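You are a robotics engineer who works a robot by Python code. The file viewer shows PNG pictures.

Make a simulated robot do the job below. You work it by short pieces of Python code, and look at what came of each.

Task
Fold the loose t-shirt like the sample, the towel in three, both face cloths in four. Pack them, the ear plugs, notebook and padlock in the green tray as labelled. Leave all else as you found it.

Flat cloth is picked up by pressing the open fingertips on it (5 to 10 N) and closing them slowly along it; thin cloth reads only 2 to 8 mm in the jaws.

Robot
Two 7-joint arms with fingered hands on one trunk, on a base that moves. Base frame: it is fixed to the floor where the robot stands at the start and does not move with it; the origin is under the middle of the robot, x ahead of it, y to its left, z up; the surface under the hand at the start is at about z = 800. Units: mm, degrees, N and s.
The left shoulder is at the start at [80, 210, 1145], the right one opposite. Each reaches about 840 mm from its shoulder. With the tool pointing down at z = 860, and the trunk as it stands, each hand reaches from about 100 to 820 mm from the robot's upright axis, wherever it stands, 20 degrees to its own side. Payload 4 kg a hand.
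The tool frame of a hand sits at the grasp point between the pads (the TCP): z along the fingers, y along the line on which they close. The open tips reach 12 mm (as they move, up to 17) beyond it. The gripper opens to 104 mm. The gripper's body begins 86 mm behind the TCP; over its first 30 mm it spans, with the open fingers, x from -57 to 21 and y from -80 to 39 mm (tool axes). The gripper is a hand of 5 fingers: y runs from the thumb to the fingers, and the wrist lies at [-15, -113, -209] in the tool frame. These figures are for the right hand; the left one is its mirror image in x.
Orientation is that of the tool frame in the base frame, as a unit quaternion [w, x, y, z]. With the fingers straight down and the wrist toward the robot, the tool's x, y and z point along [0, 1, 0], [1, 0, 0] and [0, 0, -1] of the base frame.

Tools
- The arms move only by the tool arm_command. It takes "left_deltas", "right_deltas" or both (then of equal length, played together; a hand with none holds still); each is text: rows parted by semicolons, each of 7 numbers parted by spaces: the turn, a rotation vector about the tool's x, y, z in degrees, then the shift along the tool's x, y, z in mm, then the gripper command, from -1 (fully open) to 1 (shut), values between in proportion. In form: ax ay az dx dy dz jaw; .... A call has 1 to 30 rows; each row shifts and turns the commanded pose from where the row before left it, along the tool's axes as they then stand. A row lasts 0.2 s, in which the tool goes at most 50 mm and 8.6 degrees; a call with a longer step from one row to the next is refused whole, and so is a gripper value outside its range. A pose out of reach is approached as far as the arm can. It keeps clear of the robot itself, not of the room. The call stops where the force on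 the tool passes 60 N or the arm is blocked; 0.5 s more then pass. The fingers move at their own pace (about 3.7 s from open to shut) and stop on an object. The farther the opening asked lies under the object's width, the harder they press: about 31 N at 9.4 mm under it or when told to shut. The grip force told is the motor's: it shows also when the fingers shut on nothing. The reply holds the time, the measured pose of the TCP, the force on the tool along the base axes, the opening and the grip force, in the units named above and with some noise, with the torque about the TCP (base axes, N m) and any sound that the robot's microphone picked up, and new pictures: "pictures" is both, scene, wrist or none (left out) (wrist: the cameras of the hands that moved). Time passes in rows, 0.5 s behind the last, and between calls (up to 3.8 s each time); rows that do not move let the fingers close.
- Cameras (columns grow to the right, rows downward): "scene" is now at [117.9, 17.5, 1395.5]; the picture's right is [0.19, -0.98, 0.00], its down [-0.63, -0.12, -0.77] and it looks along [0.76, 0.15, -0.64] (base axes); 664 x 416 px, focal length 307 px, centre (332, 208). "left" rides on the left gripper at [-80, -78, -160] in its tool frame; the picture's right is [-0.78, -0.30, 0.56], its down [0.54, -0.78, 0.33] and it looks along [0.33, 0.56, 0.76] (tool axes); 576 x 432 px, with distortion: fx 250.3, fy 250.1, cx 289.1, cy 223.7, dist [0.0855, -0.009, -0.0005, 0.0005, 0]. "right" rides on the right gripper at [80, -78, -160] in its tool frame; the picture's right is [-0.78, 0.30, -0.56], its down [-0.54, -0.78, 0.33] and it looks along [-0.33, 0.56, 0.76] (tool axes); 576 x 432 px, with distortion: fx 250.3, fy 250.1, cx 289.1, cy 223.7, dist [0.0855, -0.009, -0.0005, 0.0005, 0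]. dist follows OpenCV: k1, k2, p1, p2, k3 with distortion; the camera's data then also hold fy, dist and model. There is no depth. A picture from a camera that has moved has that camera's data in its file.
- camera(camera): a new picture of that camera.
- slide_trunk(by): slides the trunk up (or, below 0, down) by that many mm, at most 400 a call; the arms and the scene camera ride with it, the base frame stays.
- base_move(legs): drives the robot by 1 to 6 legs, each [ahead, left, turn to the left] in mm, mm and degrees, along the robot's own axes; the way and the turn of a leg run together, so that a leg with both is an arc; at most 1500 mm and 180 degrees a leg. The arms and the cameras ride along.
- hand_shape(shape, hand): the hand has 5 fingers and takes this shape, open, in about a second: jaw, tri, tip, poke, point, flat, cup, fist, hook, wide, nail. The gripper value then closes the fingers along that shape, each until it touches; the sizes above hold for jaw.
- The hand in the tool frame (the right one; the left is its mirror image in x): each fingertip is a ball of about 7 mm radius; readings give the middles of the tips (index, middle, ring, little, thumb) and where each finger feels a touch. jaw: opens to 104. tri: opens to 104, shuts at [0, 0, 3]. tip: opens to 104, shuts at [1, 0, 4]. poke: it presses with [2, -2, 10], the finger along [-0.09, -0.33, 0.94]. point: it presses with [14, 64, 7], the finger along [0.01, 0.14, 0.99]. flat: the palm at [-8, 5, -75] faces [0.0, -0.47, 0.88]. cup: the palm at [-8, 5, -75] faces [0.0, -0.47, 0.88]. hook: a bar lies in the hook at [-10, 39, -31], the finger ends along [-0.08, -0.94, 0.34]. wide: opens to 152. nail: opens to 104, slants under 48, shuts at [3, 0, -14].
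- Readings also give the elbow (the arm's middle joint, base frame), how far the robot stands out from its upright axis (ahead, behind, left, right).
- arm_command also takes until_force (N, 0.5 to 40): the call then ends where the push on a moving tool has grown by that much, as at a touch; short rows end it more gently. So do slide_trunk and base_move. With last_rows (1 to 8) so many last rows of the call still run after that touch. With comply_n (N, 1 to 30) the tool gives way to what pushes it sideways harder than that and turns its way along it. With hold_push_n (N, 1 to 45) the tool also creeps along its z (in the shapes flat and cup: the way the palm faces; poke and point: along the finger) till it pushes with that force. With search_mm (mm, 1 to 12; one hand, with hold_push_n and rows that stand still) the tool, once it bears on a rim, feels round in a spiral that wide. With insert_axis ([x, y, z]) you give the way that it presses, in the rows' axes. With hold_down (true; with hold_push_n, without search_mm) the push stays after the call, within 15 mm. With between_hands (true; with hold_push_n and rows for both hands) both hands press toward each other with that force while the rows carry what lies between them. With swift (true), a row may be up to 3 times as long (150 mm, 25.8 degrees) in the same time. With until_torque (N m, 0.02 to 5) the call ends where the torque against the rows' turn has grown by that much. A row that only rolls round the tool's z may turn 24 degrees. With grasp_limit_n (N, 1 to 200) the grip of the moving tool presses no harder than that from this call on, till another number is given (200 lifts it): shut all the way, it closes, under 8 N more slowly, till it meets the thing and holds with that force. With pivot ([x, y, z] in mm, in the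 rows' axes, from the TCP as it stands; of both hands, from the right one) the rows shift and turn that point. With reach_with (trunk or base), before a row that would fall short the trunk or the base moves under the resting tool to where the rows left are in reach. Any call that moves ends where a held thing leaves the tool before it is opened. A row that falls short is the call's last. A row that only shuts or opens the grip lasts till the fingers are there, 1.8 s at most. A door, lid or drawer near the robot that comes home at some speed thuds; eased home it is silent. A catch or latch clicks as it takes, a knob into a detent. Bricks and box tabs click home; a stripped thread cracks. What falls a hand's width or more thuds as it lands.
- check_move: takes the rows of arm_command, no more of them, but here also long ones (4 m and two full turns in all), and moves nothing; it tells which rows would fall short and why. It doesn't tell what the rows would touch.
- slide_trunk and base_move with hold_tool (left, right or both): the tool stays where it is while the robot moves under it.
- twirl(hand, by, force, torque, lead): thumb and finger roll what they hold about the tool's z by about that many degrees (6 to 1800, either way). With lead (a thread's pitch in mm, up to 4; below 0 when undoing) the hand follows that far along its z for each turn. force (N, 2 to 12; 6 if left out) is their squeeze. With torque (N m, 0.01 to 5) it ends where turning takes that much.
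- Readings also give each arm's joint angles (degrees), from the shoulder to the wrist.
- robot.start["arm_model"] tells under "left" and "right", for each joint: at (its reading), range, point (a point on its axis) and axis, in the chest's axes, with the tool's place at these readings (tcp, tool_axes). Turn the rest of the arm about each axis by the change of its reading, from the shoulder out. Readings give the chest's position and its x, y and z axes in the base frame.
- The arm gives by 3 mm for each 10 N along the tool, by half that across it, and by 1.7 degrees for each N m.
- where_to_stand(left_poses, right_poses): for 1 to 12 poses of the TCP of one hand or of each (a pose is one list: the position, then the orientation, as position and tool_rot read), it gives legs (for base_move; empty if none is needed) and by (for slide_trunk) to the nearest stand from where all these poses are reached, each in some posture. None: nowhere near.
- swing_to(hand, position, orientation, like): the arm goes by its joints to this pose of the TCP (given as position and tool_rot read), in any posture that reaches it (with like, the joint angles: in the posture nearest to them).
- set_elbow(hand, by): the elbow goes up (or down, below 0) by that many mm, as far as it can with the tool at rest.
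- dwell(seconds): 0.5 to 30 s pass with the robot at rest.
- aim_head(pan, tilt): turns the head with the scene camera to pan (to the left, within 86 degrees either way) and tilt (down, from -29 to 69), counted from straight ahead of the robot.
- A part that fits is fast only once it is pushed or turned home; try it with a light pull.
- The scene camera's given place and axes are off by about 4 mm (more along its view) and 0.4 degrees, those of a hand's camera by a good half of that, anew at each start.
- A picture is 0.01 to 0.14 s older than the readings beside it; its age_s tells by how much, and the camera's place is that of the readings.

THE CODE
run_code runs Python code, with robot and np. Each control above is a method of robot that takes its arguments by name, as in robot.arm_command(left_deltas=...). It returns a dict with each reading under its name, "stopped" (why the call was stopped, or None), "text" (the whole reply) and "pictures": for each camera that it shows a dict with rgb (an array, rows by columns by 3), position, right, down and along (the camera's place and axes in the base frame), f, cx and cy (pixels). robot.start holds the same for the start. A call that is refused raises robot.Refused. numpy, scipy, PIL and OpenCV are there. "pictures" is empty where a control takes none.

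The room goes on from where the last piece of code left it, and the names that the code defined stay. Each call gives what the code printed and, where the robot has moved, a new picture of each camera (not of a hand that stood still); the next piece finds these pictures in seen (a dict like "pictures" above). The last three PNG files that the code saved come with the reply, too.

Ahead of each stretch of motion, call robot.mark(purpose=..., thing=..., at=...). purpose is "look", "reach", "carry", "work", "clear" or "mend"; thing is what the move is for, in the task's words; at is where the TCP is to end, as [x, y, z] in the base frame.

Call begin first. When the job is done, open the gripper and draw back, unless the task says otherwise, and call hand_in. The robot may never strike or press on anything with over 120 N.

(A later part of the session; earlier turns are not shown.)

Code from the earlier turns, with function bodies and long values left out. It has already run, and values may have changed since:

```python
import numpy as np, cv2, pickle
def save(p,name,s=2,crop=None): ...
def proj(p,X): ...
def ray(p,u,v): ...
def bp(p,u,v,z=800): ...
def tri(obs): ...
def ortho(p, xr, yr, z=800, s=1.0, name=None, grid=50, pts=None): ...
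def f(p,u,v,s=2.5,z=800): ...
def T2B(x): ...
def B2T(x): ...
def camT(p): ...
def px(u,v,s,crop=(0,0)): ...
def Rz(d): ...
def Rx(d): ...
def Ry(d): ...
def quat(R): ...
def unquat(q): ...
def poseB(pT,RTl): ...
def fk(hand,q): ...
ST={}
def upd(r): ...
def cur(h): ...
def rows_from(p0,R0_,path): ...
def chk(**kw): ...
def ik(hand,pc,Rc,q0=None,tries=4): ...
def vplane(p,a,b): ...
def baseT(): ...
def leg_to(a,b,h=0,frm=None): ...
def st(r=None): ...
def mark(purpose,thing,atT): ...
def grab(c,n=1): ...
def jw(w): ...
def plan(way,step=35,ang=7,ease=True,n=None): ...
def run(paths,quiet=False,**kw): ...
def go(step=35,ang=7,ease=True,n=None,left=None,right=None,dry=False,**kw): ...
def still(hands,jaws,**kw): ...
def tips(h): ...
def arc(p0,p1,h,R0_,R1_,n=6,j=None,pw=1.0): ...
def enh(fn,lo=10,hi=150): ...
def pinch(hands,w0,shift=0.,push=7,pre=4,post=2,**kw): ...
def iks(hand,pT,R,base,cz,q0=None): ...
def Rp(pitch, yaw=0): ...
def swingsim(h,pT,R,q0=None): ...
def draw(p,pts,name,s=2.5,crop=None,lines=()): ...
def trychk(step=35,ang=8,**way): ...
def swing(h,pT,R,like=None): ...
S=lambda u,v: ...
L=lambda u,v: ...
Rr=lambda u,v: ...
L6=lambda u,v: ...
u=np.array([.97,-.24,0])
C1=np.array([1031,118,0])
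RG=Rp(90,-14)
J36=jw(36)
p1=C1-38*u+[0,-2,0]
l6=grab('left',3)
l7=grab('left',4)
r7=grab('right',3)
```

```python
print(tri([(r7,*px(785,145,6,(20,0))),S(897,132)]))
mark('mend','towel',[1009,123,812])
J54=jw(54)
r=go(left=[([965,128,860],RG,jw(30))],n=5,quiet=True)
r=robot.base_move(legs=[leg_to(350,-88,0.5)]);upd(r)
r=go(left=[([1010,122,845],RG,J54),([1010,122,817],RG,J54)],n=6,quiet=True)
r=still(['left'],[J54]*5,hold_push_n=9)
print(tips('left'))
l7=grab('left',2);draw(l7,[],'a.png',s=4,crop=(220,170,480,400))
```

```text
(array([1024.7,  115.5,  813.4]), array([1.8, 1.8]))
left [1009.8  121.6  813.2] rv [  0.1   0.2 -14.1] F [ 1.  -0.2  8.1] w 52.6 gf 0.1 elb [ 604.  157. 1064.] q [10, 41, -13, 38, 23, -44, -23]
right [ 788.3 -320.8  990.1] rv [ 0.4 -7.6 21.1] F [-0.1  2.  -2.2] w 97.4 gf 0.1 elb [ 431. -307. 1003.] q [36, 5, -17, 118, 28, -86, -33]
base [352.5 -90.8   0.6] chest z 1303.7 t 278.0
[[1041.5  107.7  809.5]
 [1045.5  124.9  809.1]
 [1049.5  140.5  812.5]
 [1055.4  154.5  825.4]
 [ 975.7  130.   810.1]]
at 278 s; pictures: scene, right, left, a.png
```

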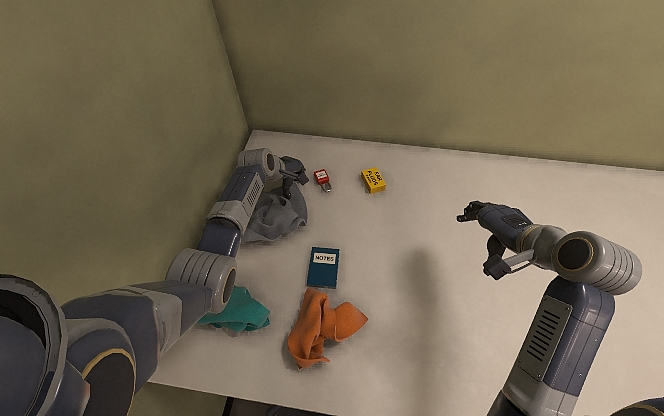

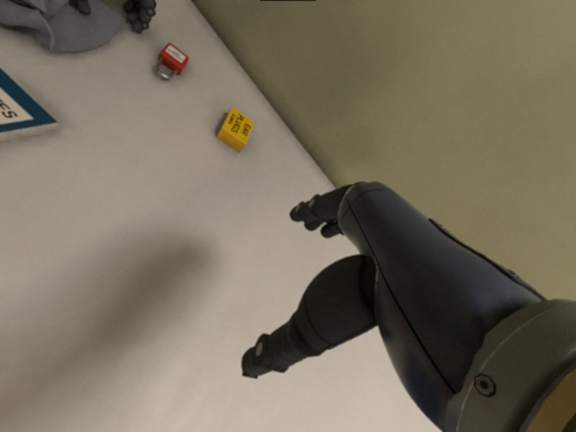

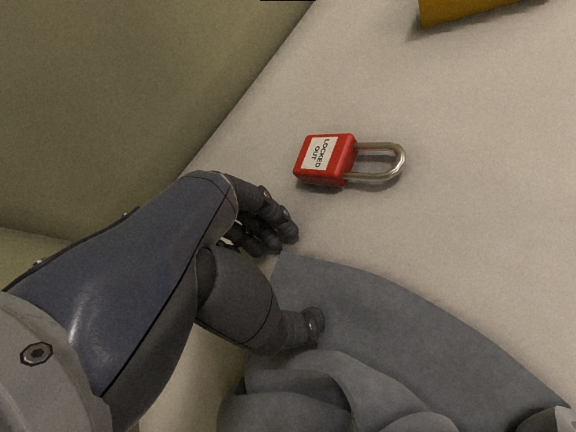

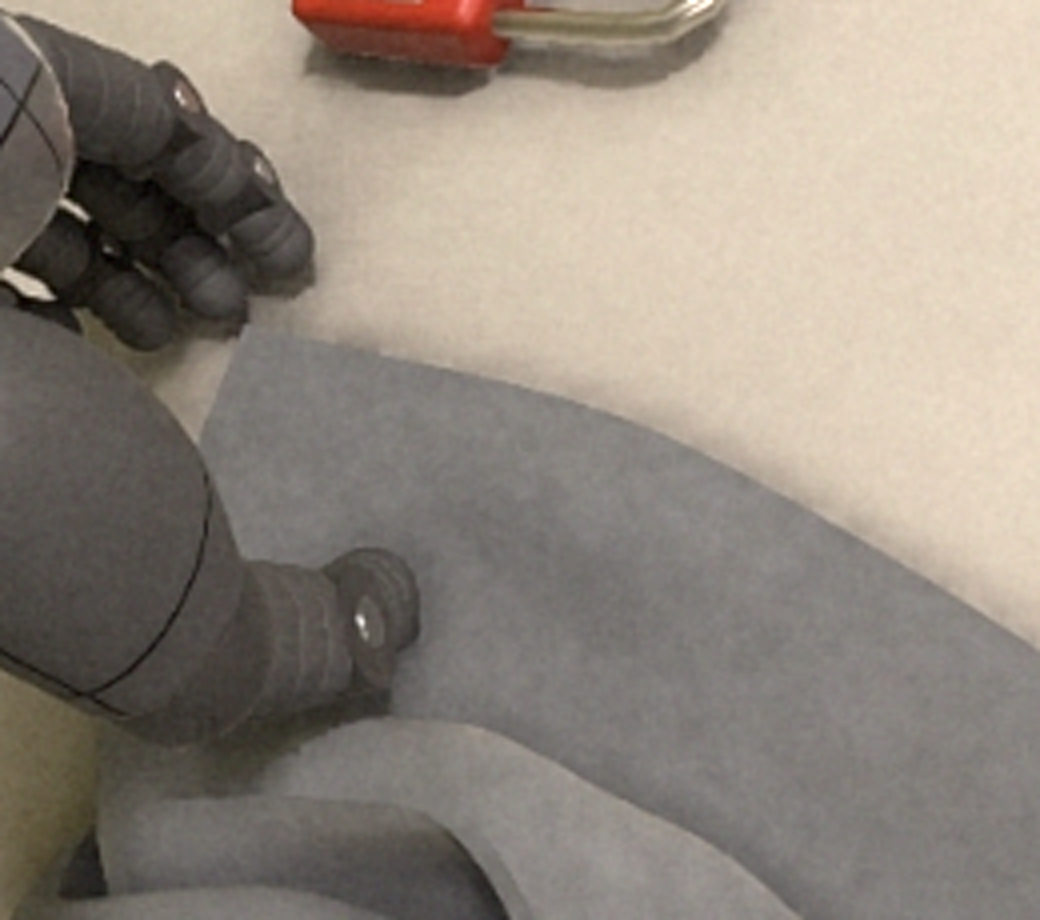

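```python
r=still(['left'],[jw(w) for w in np.arange(50,23,-3.8)],hold_push_n=8)
l7=grab('left',2);draw(l7,[],'a.png',s=5,crop=(220,190,420,370));print(ST['left_fingertips'])
```

```text
left [1010.9  121.6  811.1] rv [  0.   -0.3 -14.1] F [ 3.  -0.4  7.7] w 20.4 gf 2.1 elb [ 604.  157. 1064.] q [10, 41, -13, 38, 23, -43, -23]
right [ 788.4 -320.8  990.1] rv [ 0.4 -7.6 21.1] F [ 1.7  2.5 -0.3] w 97.4 gf 0.0 elb [ 431. -307. 1003.] q [36, 5, -17, 118, 28, -86, -33]
base [352.5 -90.8   0.6] chest z 1303.7 t 283.3
[[-6.6, 15.1, 3.1], [11.5, 16.9, 3.4], [28.1, 13.7, 0.1], [41.8, 14.8, -11.6], [0.3, -8.6, 0.5]]
at 284 s; pictures: scene, left, a.png
```

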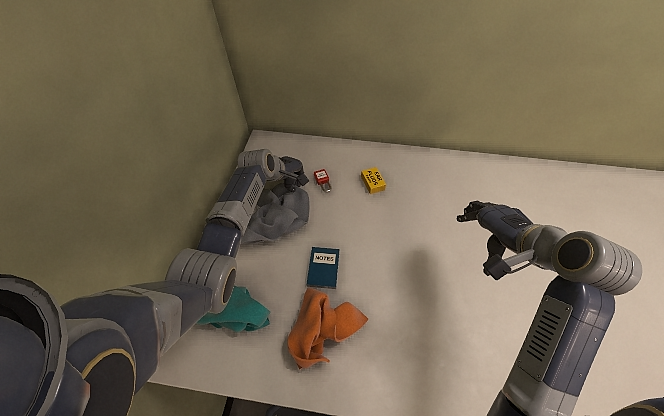

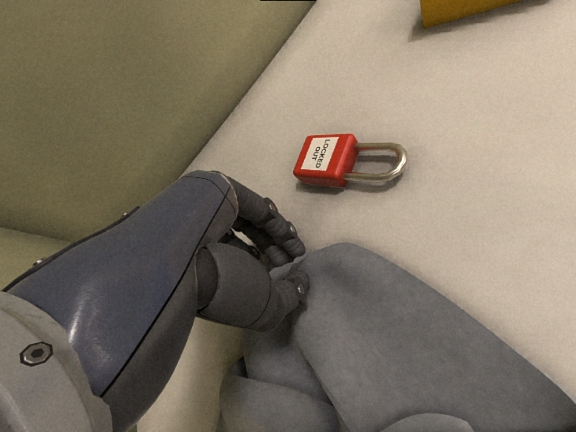

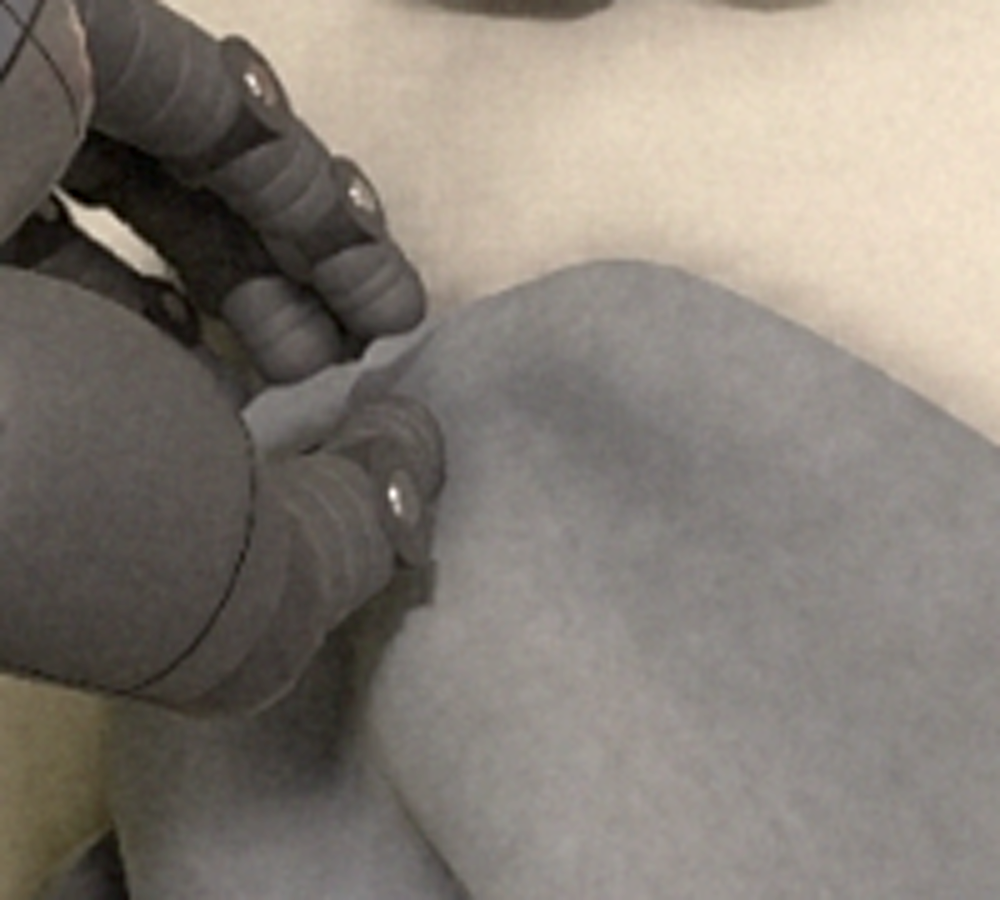

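```python
r=still(['left'],[1,1,1,1],hold_push_n=6,grasp_limit_n=20)
mark('carry','towel',[900,140,1080])
r=go(left=[([1000,124,860],RG),([975,128,930],RG)],step=15)
print(ST['left_fingertips'])
```

```text
left [1010.2  122.2  812.2] rv [  0.1  -0.1 -14.1] F [2.4 0.5 5.3] w 6.9 gf 19.7 elb [ 603.  157. 1063.] q [10, 41, -13, 38, 23, -43, -23]
right [ 788.6 -320.6  990.1] rv [ 0.4 -7.6 21.1] F [ 1.8  2.4 -0.2] w 97.4 gf 0.1 elb [ 432. -308. 1003.] q [36, 5, -17, 118, 28, -86, -33]
base [352.5 -90.8   0.6] chest z 1303.7 t 287.0
left [974.4 128.1 926.5] rv [  0.    0.  -14.1] F [ 0.6  0.2 -2.3] w 5.3 gf 19.6 elb [ 578.  164. 1048.] q [14, 35, -13, 69, 18, -68, -17]
right [ 788.9 -320.4  990. ] rv [ 0.4 -7.6 21.1] F [ 2.1  2.9 -1.8] w 97.4 gf 0.1 elb [ 431. -307. 1003.] q [36, 5, -17, 118, 28, -86, -33]
base [352.5 -90.8   0.6] chest z 1303.6 t 289.9
[[-6.0, 10.9, 3.9], [10.3, 9.2, 3.9], [27.3, 5.3, -0.4], [43.4, 7.0, -11.4], [-0.8, -5.3, 0.1]]
at 290 s; pictures: scene, left
```

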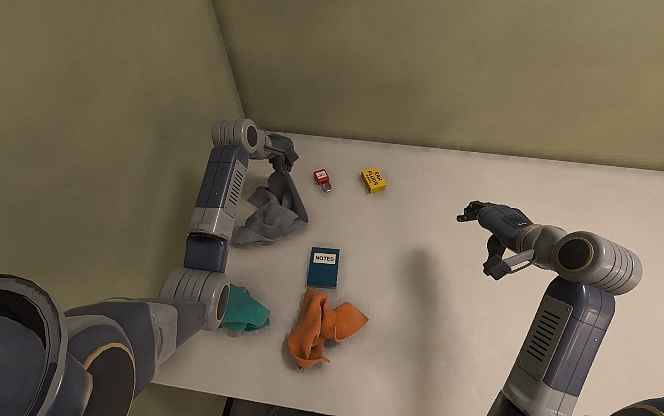

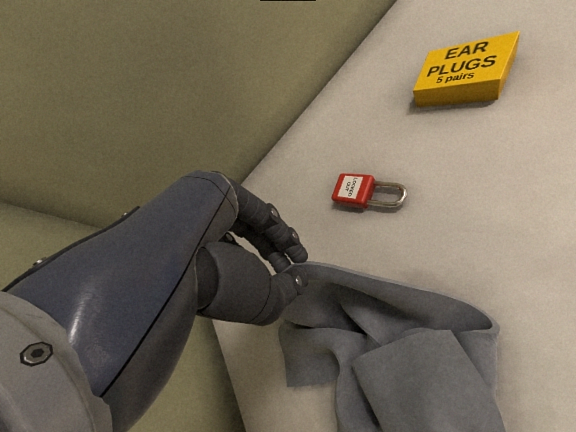

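```python
mark('carry','towel',[915,150,1340])
r=go(left=[([935,150,1050],Rp(82,-14)),([915,150,1185],Rp(72,-14))],step=30,quiet=True)
r=robot.slide_trunk(by=150);st(r)
upd(robot.aim_head(pan=15,tilt=42))
s7=grab('scene',3);r7=grab('right',3);l7=grab('left',2)
draw(s7,[],'a.png',s=3,crop=(130,30,450,416))
```

```text
left [ 915.5  149.9 1334.1] rv [ -2.4 -17.7 -13.7] F [ 1.7 -0.2 -1.6] w 4.5 gf 19.9 elb [ 615.  194. 1231.] q [20, 46, -7, 104, 27, -96, -10]
right [ 789.6 -320.1 1139.4] rv [ 0.4 -7.6 21.1] F [ 1.1  2.8 -1.6] w 97.4 gf 0.1 elb [ 431. -306. 1153.] q [36, 5, -16, 118, 28, -86, -33]
base [352.5 -90.8   0.6] chest z 1453.6 t 295.0
at 297 s; pictures: scene, right, left, a.png
```

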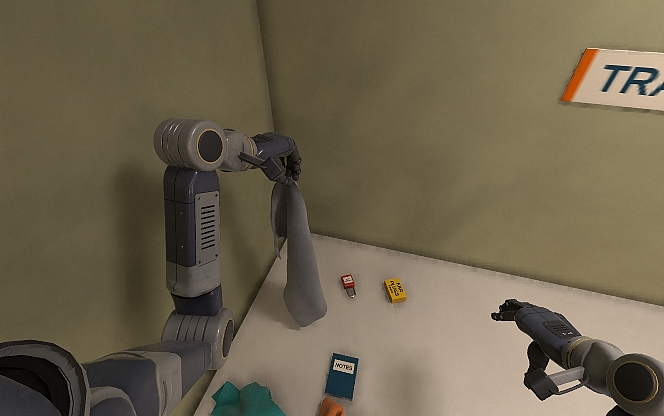

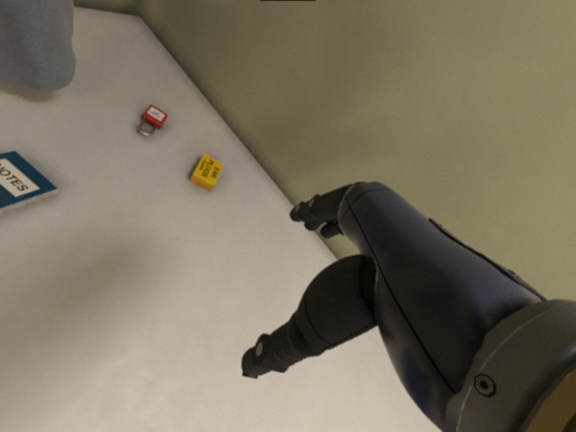

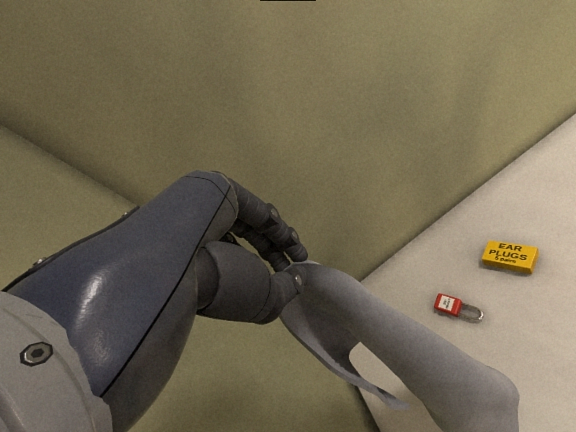

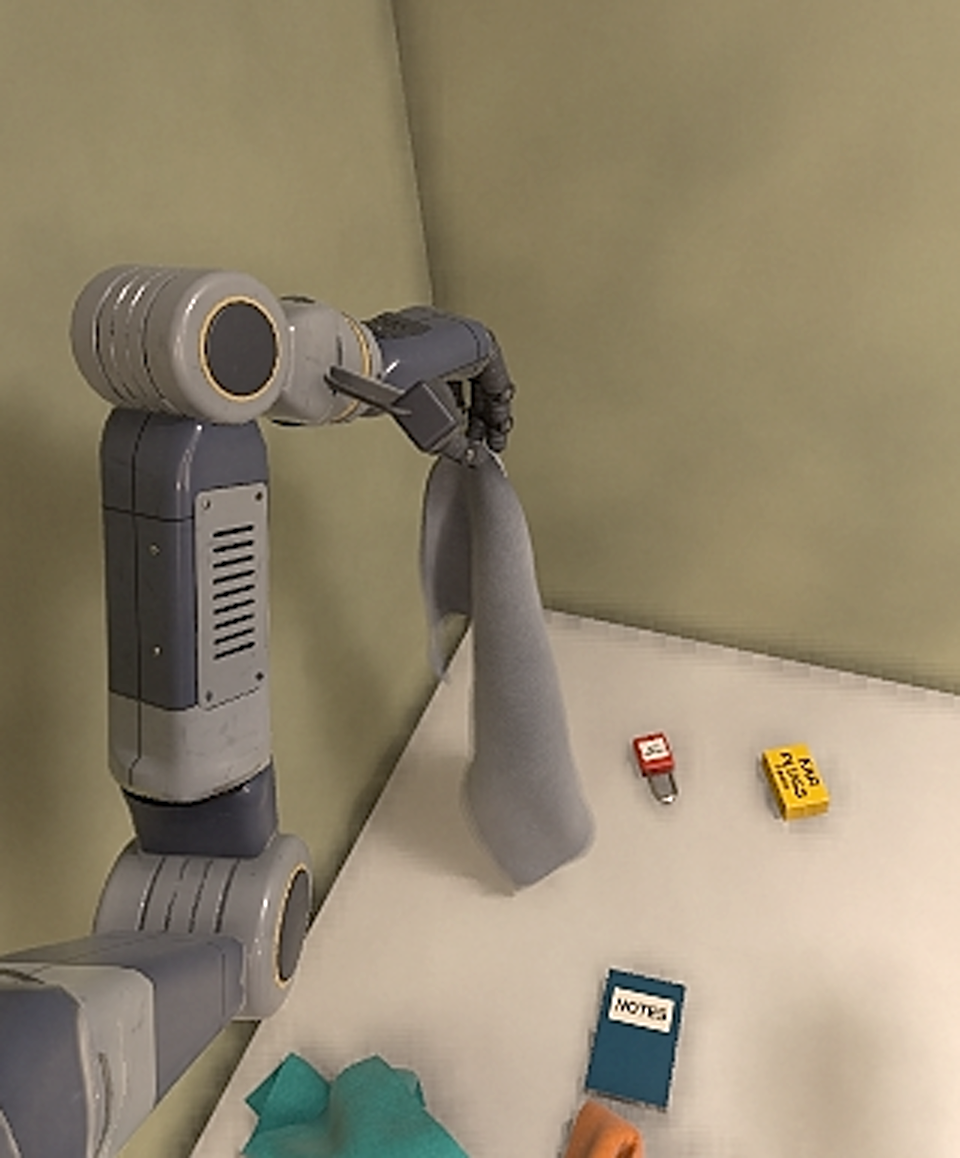

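```python
def onvert(p,u,v,xy):
    d=ray(p,u,v);t=((np.array(xy)-p['position'][:2])@d[:2])/(d[:2]@d[:2]);return (p['position']+t*d).round()
print('bottom',onvert(s7,*px(515,893,3,(130,30)),[915,150]),bp(s7,*px(515,893,3,(130,30)),802).round())
print('side corner',tri([(s7,*px(441,682,3,(130,30))),(l7,407,408)]))
draw(r7,[],'a.png',s=4,crop=(0,0,250,230));draw(l7,[],'b.png',s=4,crop=(250,230,576,432))
```

```text
bottom [909. 163. 727.] [874. 145. 802.]
side corner (array([ 867.8,  178.4, 1137.1]), array([1.2, 1.2]))
at 297 s; pictures: a.png, b.png
```

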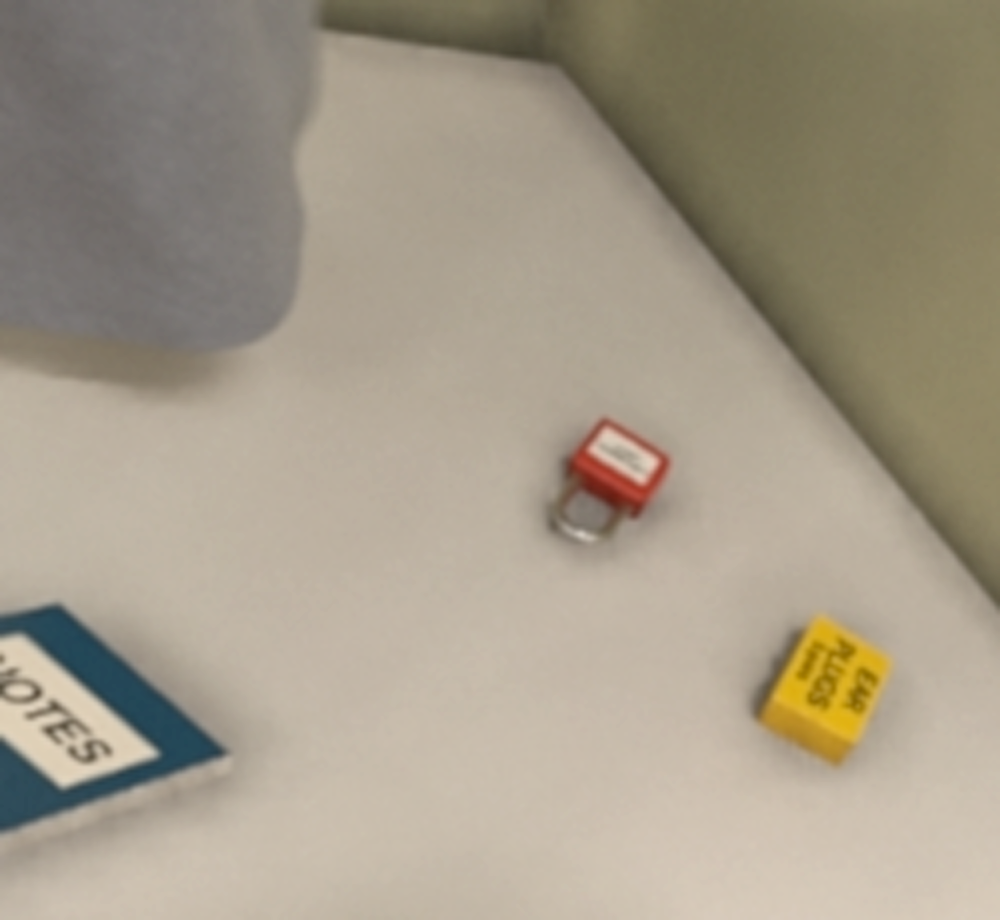

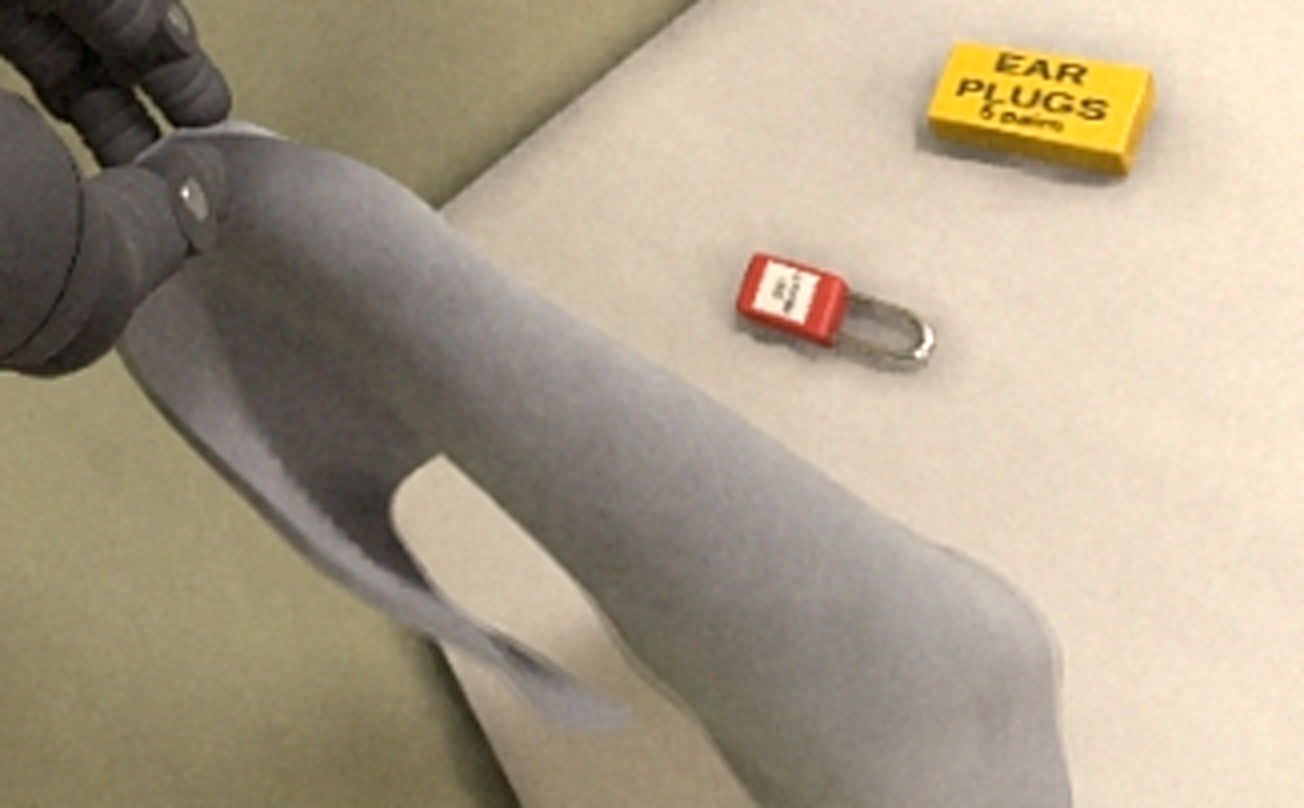

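```python
mark('carry','towel',[420,-380,1390])
r=go(left=[([905,90,1400],Rp(62,-10))],right=[([700,-370,1100],Rp(60,25),jw(70))],step=30,quiet=True)
a0,b0,h0=baseT()
r=robot.base_move(legs=[leg_to(a0,b0-400,0),leg_to(-70,-520,0,frm=(a0,b0-400,0))]);st(r)
upd(robot.aim_head(pan=10,tilt=50))
s7=grab('scene',3);r7=grab('right',3);l7=grab('left',2)
draw(s7,[],'a.png',s=3,crop=(130,30,450,416))
```

```text
left [ 472.4 -341.5 1400.8] rv [ -2.4 -28.2 -10.5] F [ 2.6 -1.1 -1.4] w 4.3 gf 20.1 elb [ 205. -255. 1243.] q [12, 49, -11, 114, 17, -96, 3]
right [ 258.9 -797.6 1100.5] rv [  6.2 -29.7  23.3] F [ 0.3  0.7 -1.6] w 70.4 gf 0.1 elb [ -68. -636. 1172.] q [53, -16, 7, 113, 69, -87, -82]
base [-8.54e+01 -5.13e+02 -3.00e-01] chest z 1453.7 t 304.1
at 306 s; pictures: scene, right, left, a.png
```

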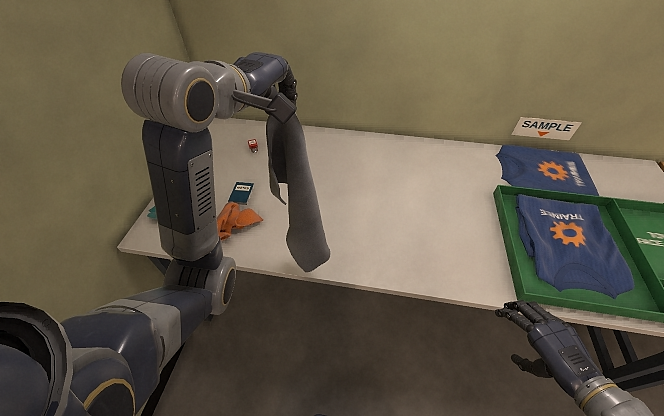

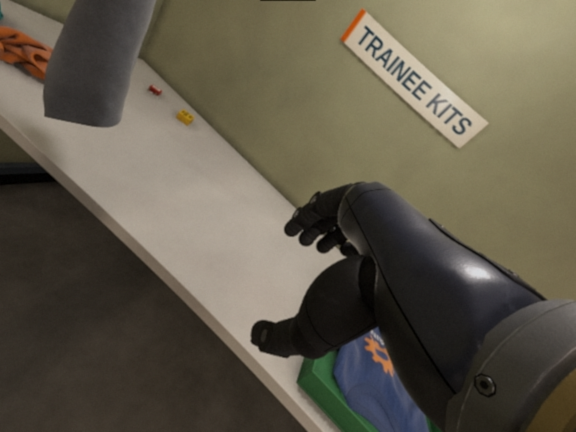

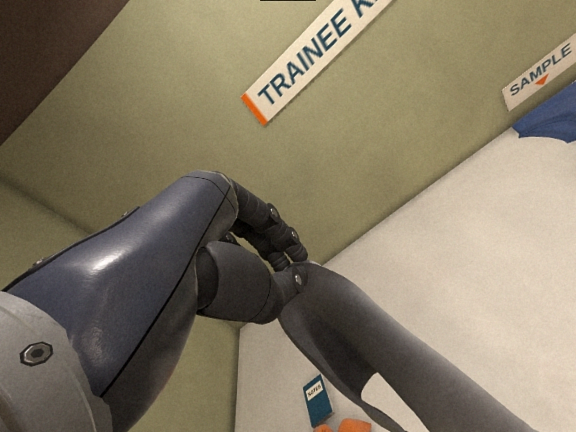

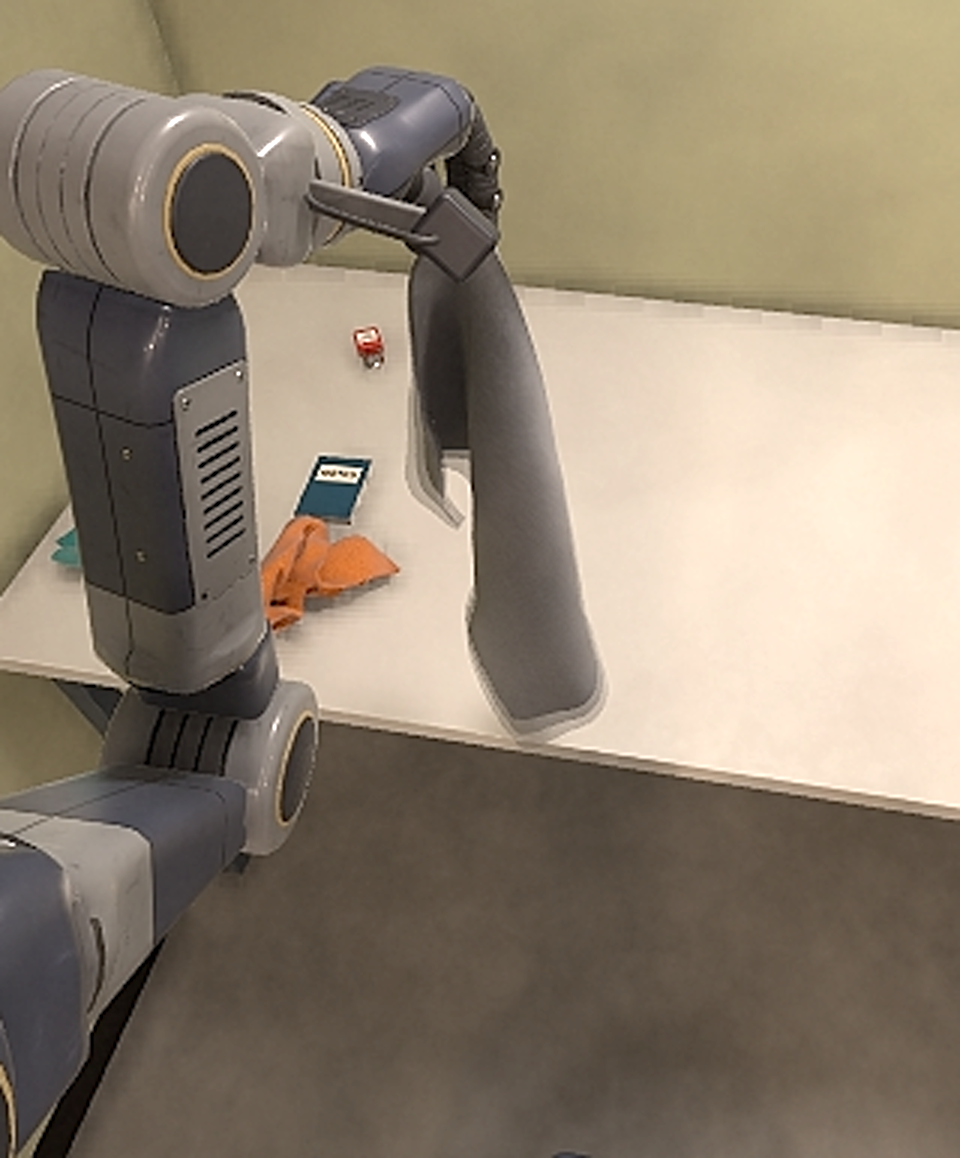

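```python
st()
S=grab('scene',3);L=grab('left',3);Rr=grab('right',3)
save(S,'s.png',2);save(L,'l.png',2);save(Rr,'r.png',2)
```

```text
left [ 473.4 -341.7 1400.3] rv [ -2.5 -28.1 -10.6] F [ 1.4 -1.2 -1.8] w 4.3 gf 20.1 elb [ 205. -255. 1243.] q [12, 49, -11, 114, 17, -96, 3]
right [ 259.9 -797.5 1100.3] rv [  6.3 -29.5  23.4] F [ 2.1  1.4 -3.7] w 70.4 gf 0.0 elb [ -68. -636. 1172.] q [53, -16, 7, 113, 69, -87, -82]
base [-8.54e+01 -5.13e+02 -3.00e-01] chest z 1453.7 t 305.2
at 310 s; pictures: s.png, l.png, r.png
```

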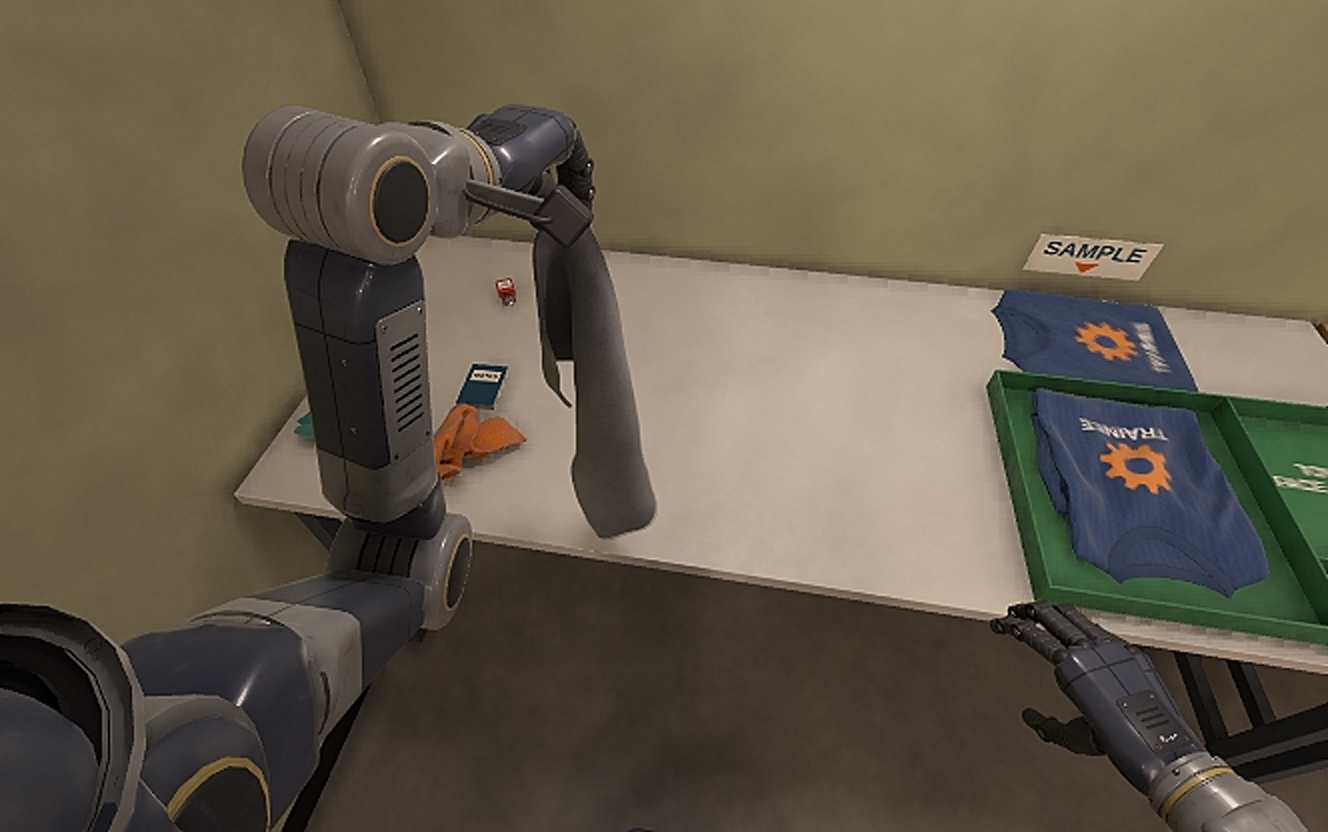

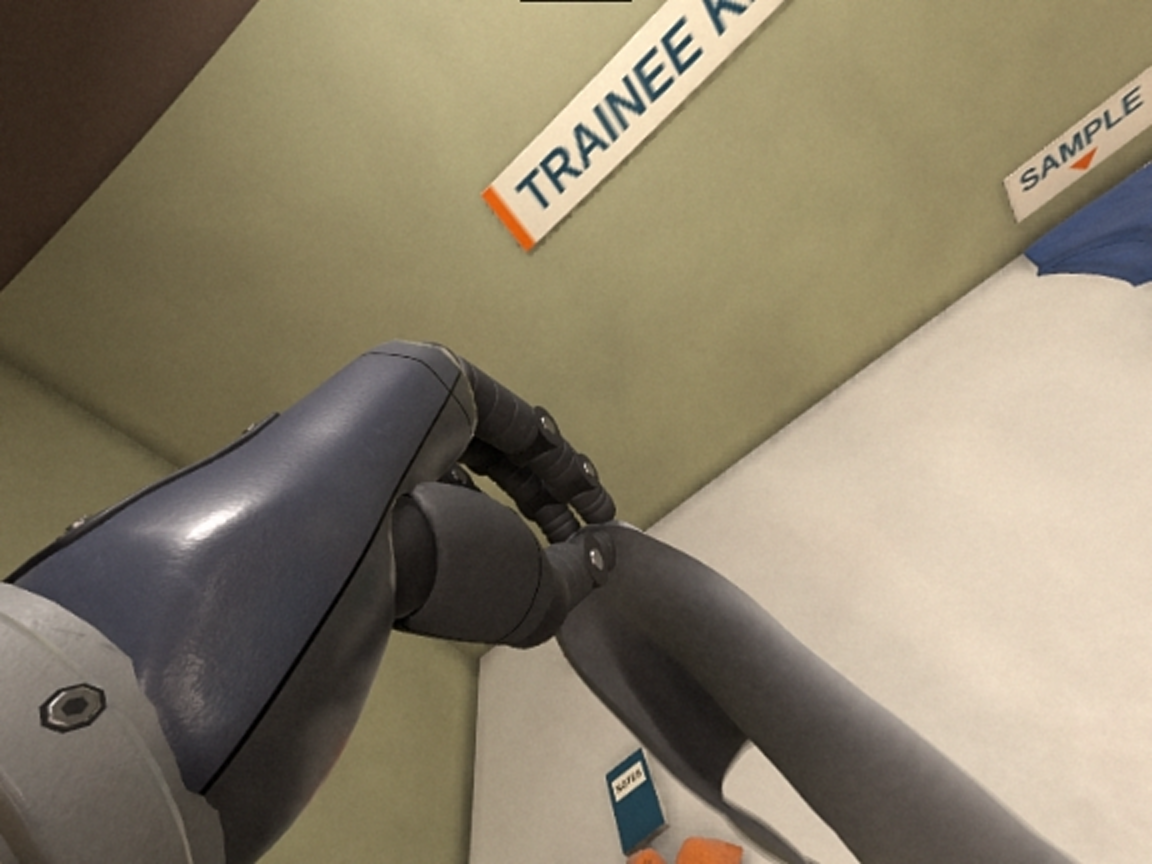

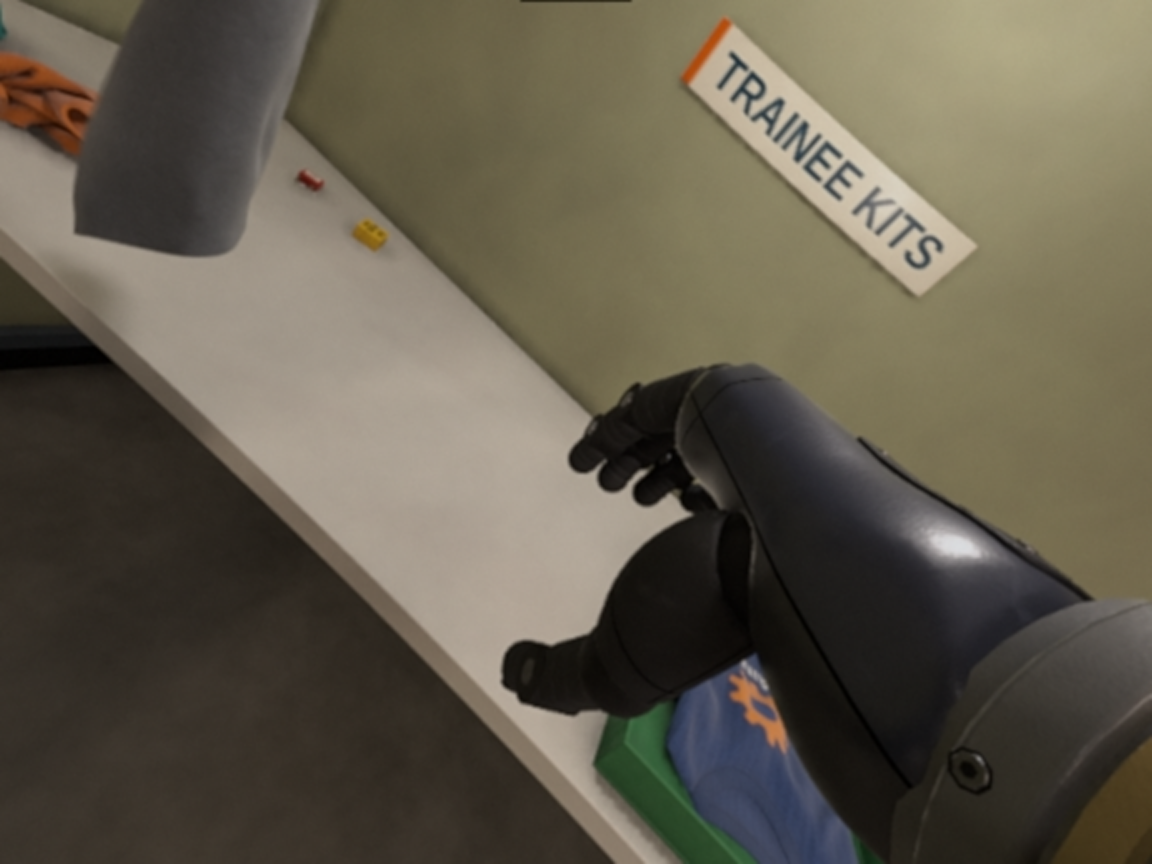

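```python
S=grab('scene',8);L=grab('left',6)
save(S,'s.png',6,(240,80,360,280));enh('s.png',10,170)
save(L,'l.png',4,(240,220,576,432));enh('l.png',10,190)
print(S['position'],L['position'],tips('left'))
```

```text
[  23.87675498 -498.56584377 1689.7       ] [ 317.03379038 -394.4262615  1504.1       ] [[ 483.5 -349.8 1402. ]
 [ 485.7 -332.9 1402. ]
 [ 483.3 -315.8 1402.4]
 [ 482.3 -299.3 1413.8]
 [ 470.3 -341.4 1396.7]]
at 316 s; pictures: s.png, l.png
```

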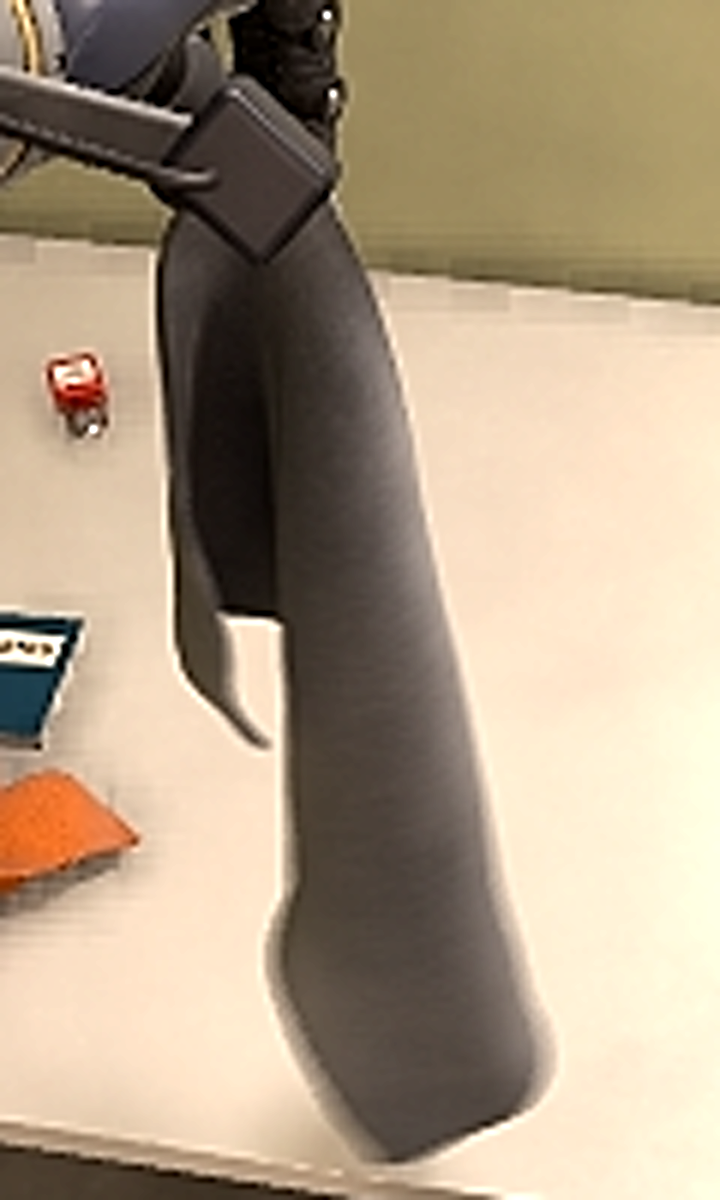

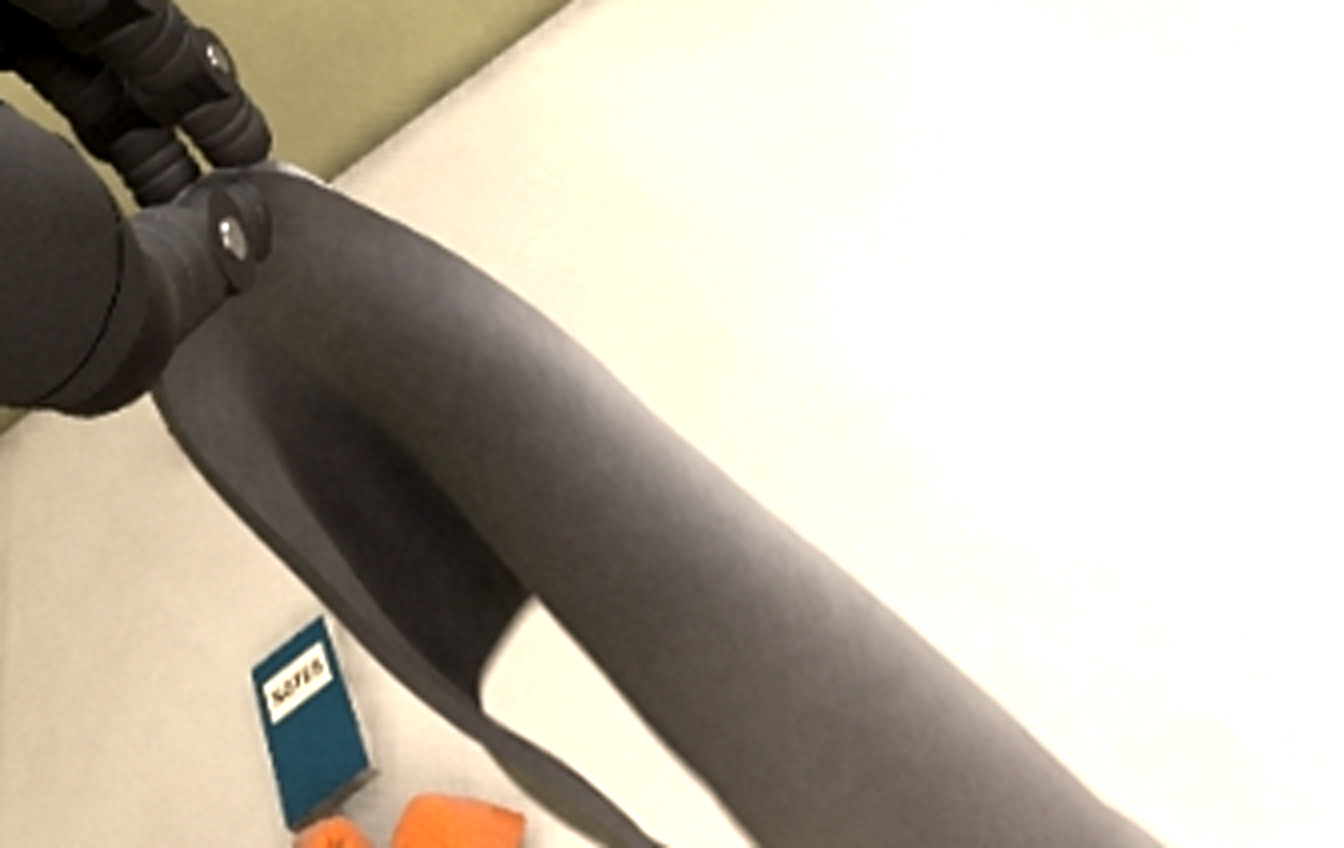

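```python
am=robot.start['arm_model']
print([j['range'] for j in am['left']['joints']] if 'joints' in am['left'] else am['left'])
b=baseT();cz=ST['chest position'][2]
q0=np.array(ST['left_joint angles'],float)
for p in [(470,-400,1400),(430,-400,1300),(400,-400,1200),(400,-400,1000),(400,-400,860),(550,-400,860)]:
    for pit,yaw in [(62,25),(70,50),(80,70),(90,90),(100,90)]:
        print(p,pit,yaw,iks('left',p,Rp(pit,yaw),b,cz,q0))
```

```text
{'at': [65.51, 25.65, -32.2, 129.8, 34.91, -112.56, -6.94], 'range': [[-107.0, 107.0], [-66.0, 124.0], [-147.0, 147.0], [2.0, 147.0], [-164.0, 164.0], [-115.0, 115.0], [-172.0, 172.0]], 'point': [[77.2, 209.3, 70.4], [77.4, 209.3, 0.4], [93.7, 244.8, -80.7], [115.8, 318.2, -277.2], [150.7, 316.7, -185.6], [252.4, 339.4, -10.2], [294.7, 339.3, -66.0]], 'axis': [[-0.0023, -0.0006, 1.0], [0.91, -0.4145, 0.0018], [-0.1815, -0.3944, 0.9008], [0.5715, -0.7878, -0.2298], [-0.4987, -0.111, -0.8596], [0.0957, -0.9928, 0.0727], [-0.6042, 0.0001, 0.7968]], 'slides': [False, False, False, False, False, False, False], 'tcp': [366.5, 324.4, -219.1], 'tool_axes': [[0.0006, 1.0, 0.0004], [1.0, -0.0006, 0.003], [0.003, 0.0004, -1.0]]}
(470, -400, 1400) 62 25 l q[-37, 52, 10, 103, -54, -94, 17] e0 elb[170, -443, 1255]
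(470, -400, 1400) 70 50 l q[-53, 69, 32, 81, -88, -93, 33] e0 elb[149, -529, 1329]
(470, -400, 1400) 80 70 l q[-53, 85, 50, 63, -108, -99, 53] e0 elb[158, -553, 1417]
(470, -400, 1400) 90 90 l q[-48, 99, 68, 49, -121, -107, 76] e0 elb[179, -537, 1493]
(470, -400, 1400) 100 90 l q[-46, 102, 71, 52, -116, -106, 73] e0 elb[182, -530, 1512]
(430, -400, 1300) 62 25 l q[-49, 31, 19, 112, -56, -86, 27] e0 elb[79, -412, 1187]
(430, -400, 1300) 70 50 l q[-64, 52, 41, 93, -86, -90, 41] e0 elb[81, -512, 1256]
(430, -400, 1300) 80 70 l q[-64, 71, 57, 79, -105, -93, 56] e0 elb[101, -563, 1346]
(430, -400, 1300) 90 90 l q[-58, 85, 71, 68, -115, -99, 75] e0 elb[133, -568, 1422]
(430, -400, 1300) 100 90 l q[-56, 87, 71, 72, -108, -99, 70] e0 elb[143, -564, 1435]
(400, -400, 1200) 62 25 l q[7, 14, -50, 112, -47, -90, 55] e0 elb[54, -282, 1161]
(400, -400, 1200) 70 50 l q[-64, 31, 35, 96, -74, -94, 56] e0 elb[43, -435, 1188]
(400, -400, 1200) 80 70 l q[-64, 48, 47, 84, -84, -100, 64] e0 elb[74, -501, 1242]
(400, -400, 1200) 90 90 l q[-65, 71, 75, 76, -105, -93, 79] e0 elb[95, -569, 1354]
(400, -400, 1200) 100 90 l q[-62, 70, 71, 81, -93, -97, 72] e0 elb[108, -559, 1343]
(400, -400, 1000) 62 25 l q[24, -1, -59, 82, -67, -60, 85] e0 elb[-30, -295, 1154]
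(400, -400, 1000) 70 50 l q[-3, 20, -49, 71, -41, -95, 100] e0 elb[84, -295, 1168]
(400, -400, 1000) 80 70 l q[-29, 26, -7, 63, -43, -100, 102] e0 elb[92, -358, 1175]
(400, -400, 1000) 90 90 l q[-49, 37, 42, 57, -59, -97, 104] e0 elb[93, -441, 1206]
(400, -400, 1000) 100 90 l q[-51, 36, 49, 65, -53, -94, 97] e0 elb[87, -442, 1204]
(400, -400, 860) 62 25 l q[-5, 10, -45, 45, -71, -59, 120] e0 elb[35, -294, 1157]
(400, -400, 860) 70 50 l q[-22, 25, -38, 33, -40, -76, 124] e0 elb[104, -337, 1177]
(400, -400, 860) 80 70 l q[-25, 35, -34, 23, -21, -80, 128] e0 elb[144, -361, 1200]
(400, -400, 860) 90 90 l q[-32, 41, 22, 17, -51, -77, 129] e0 elb[145, -408, 1217]
(400, -400, 860) 100 90 l q[-28, 33, 13, 33, -34, -77, 119] e0 elb[121, -379, 1193]
(550, -400, 860) 62 25 l q[-22, 40, -38, 2, -66, -44, 134] e15 elb[167, -363, 1216]
(550, -400, 860) 70 50 l q[-26, 47, 2, 2, -73, -55, 123] e46 elb[176, -395, 1233]
(550, -400, 860) 80 70 l q[-24, 51, 36, 2, -88, -61, 121] e67 elb[192, -408, 1254]
(550, -400, 860) 90 90 l q[-21, 55, 56, 2, -91, -65, 126] e80 elb[209, -406, 1272]
(550, -400, 860) 100 90 l q[-18, 55, 60, 2, -87, -60, 120] e65 elb[217, -395, 1275]
at 316 s; pictures: none, as the robot has not moved
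```

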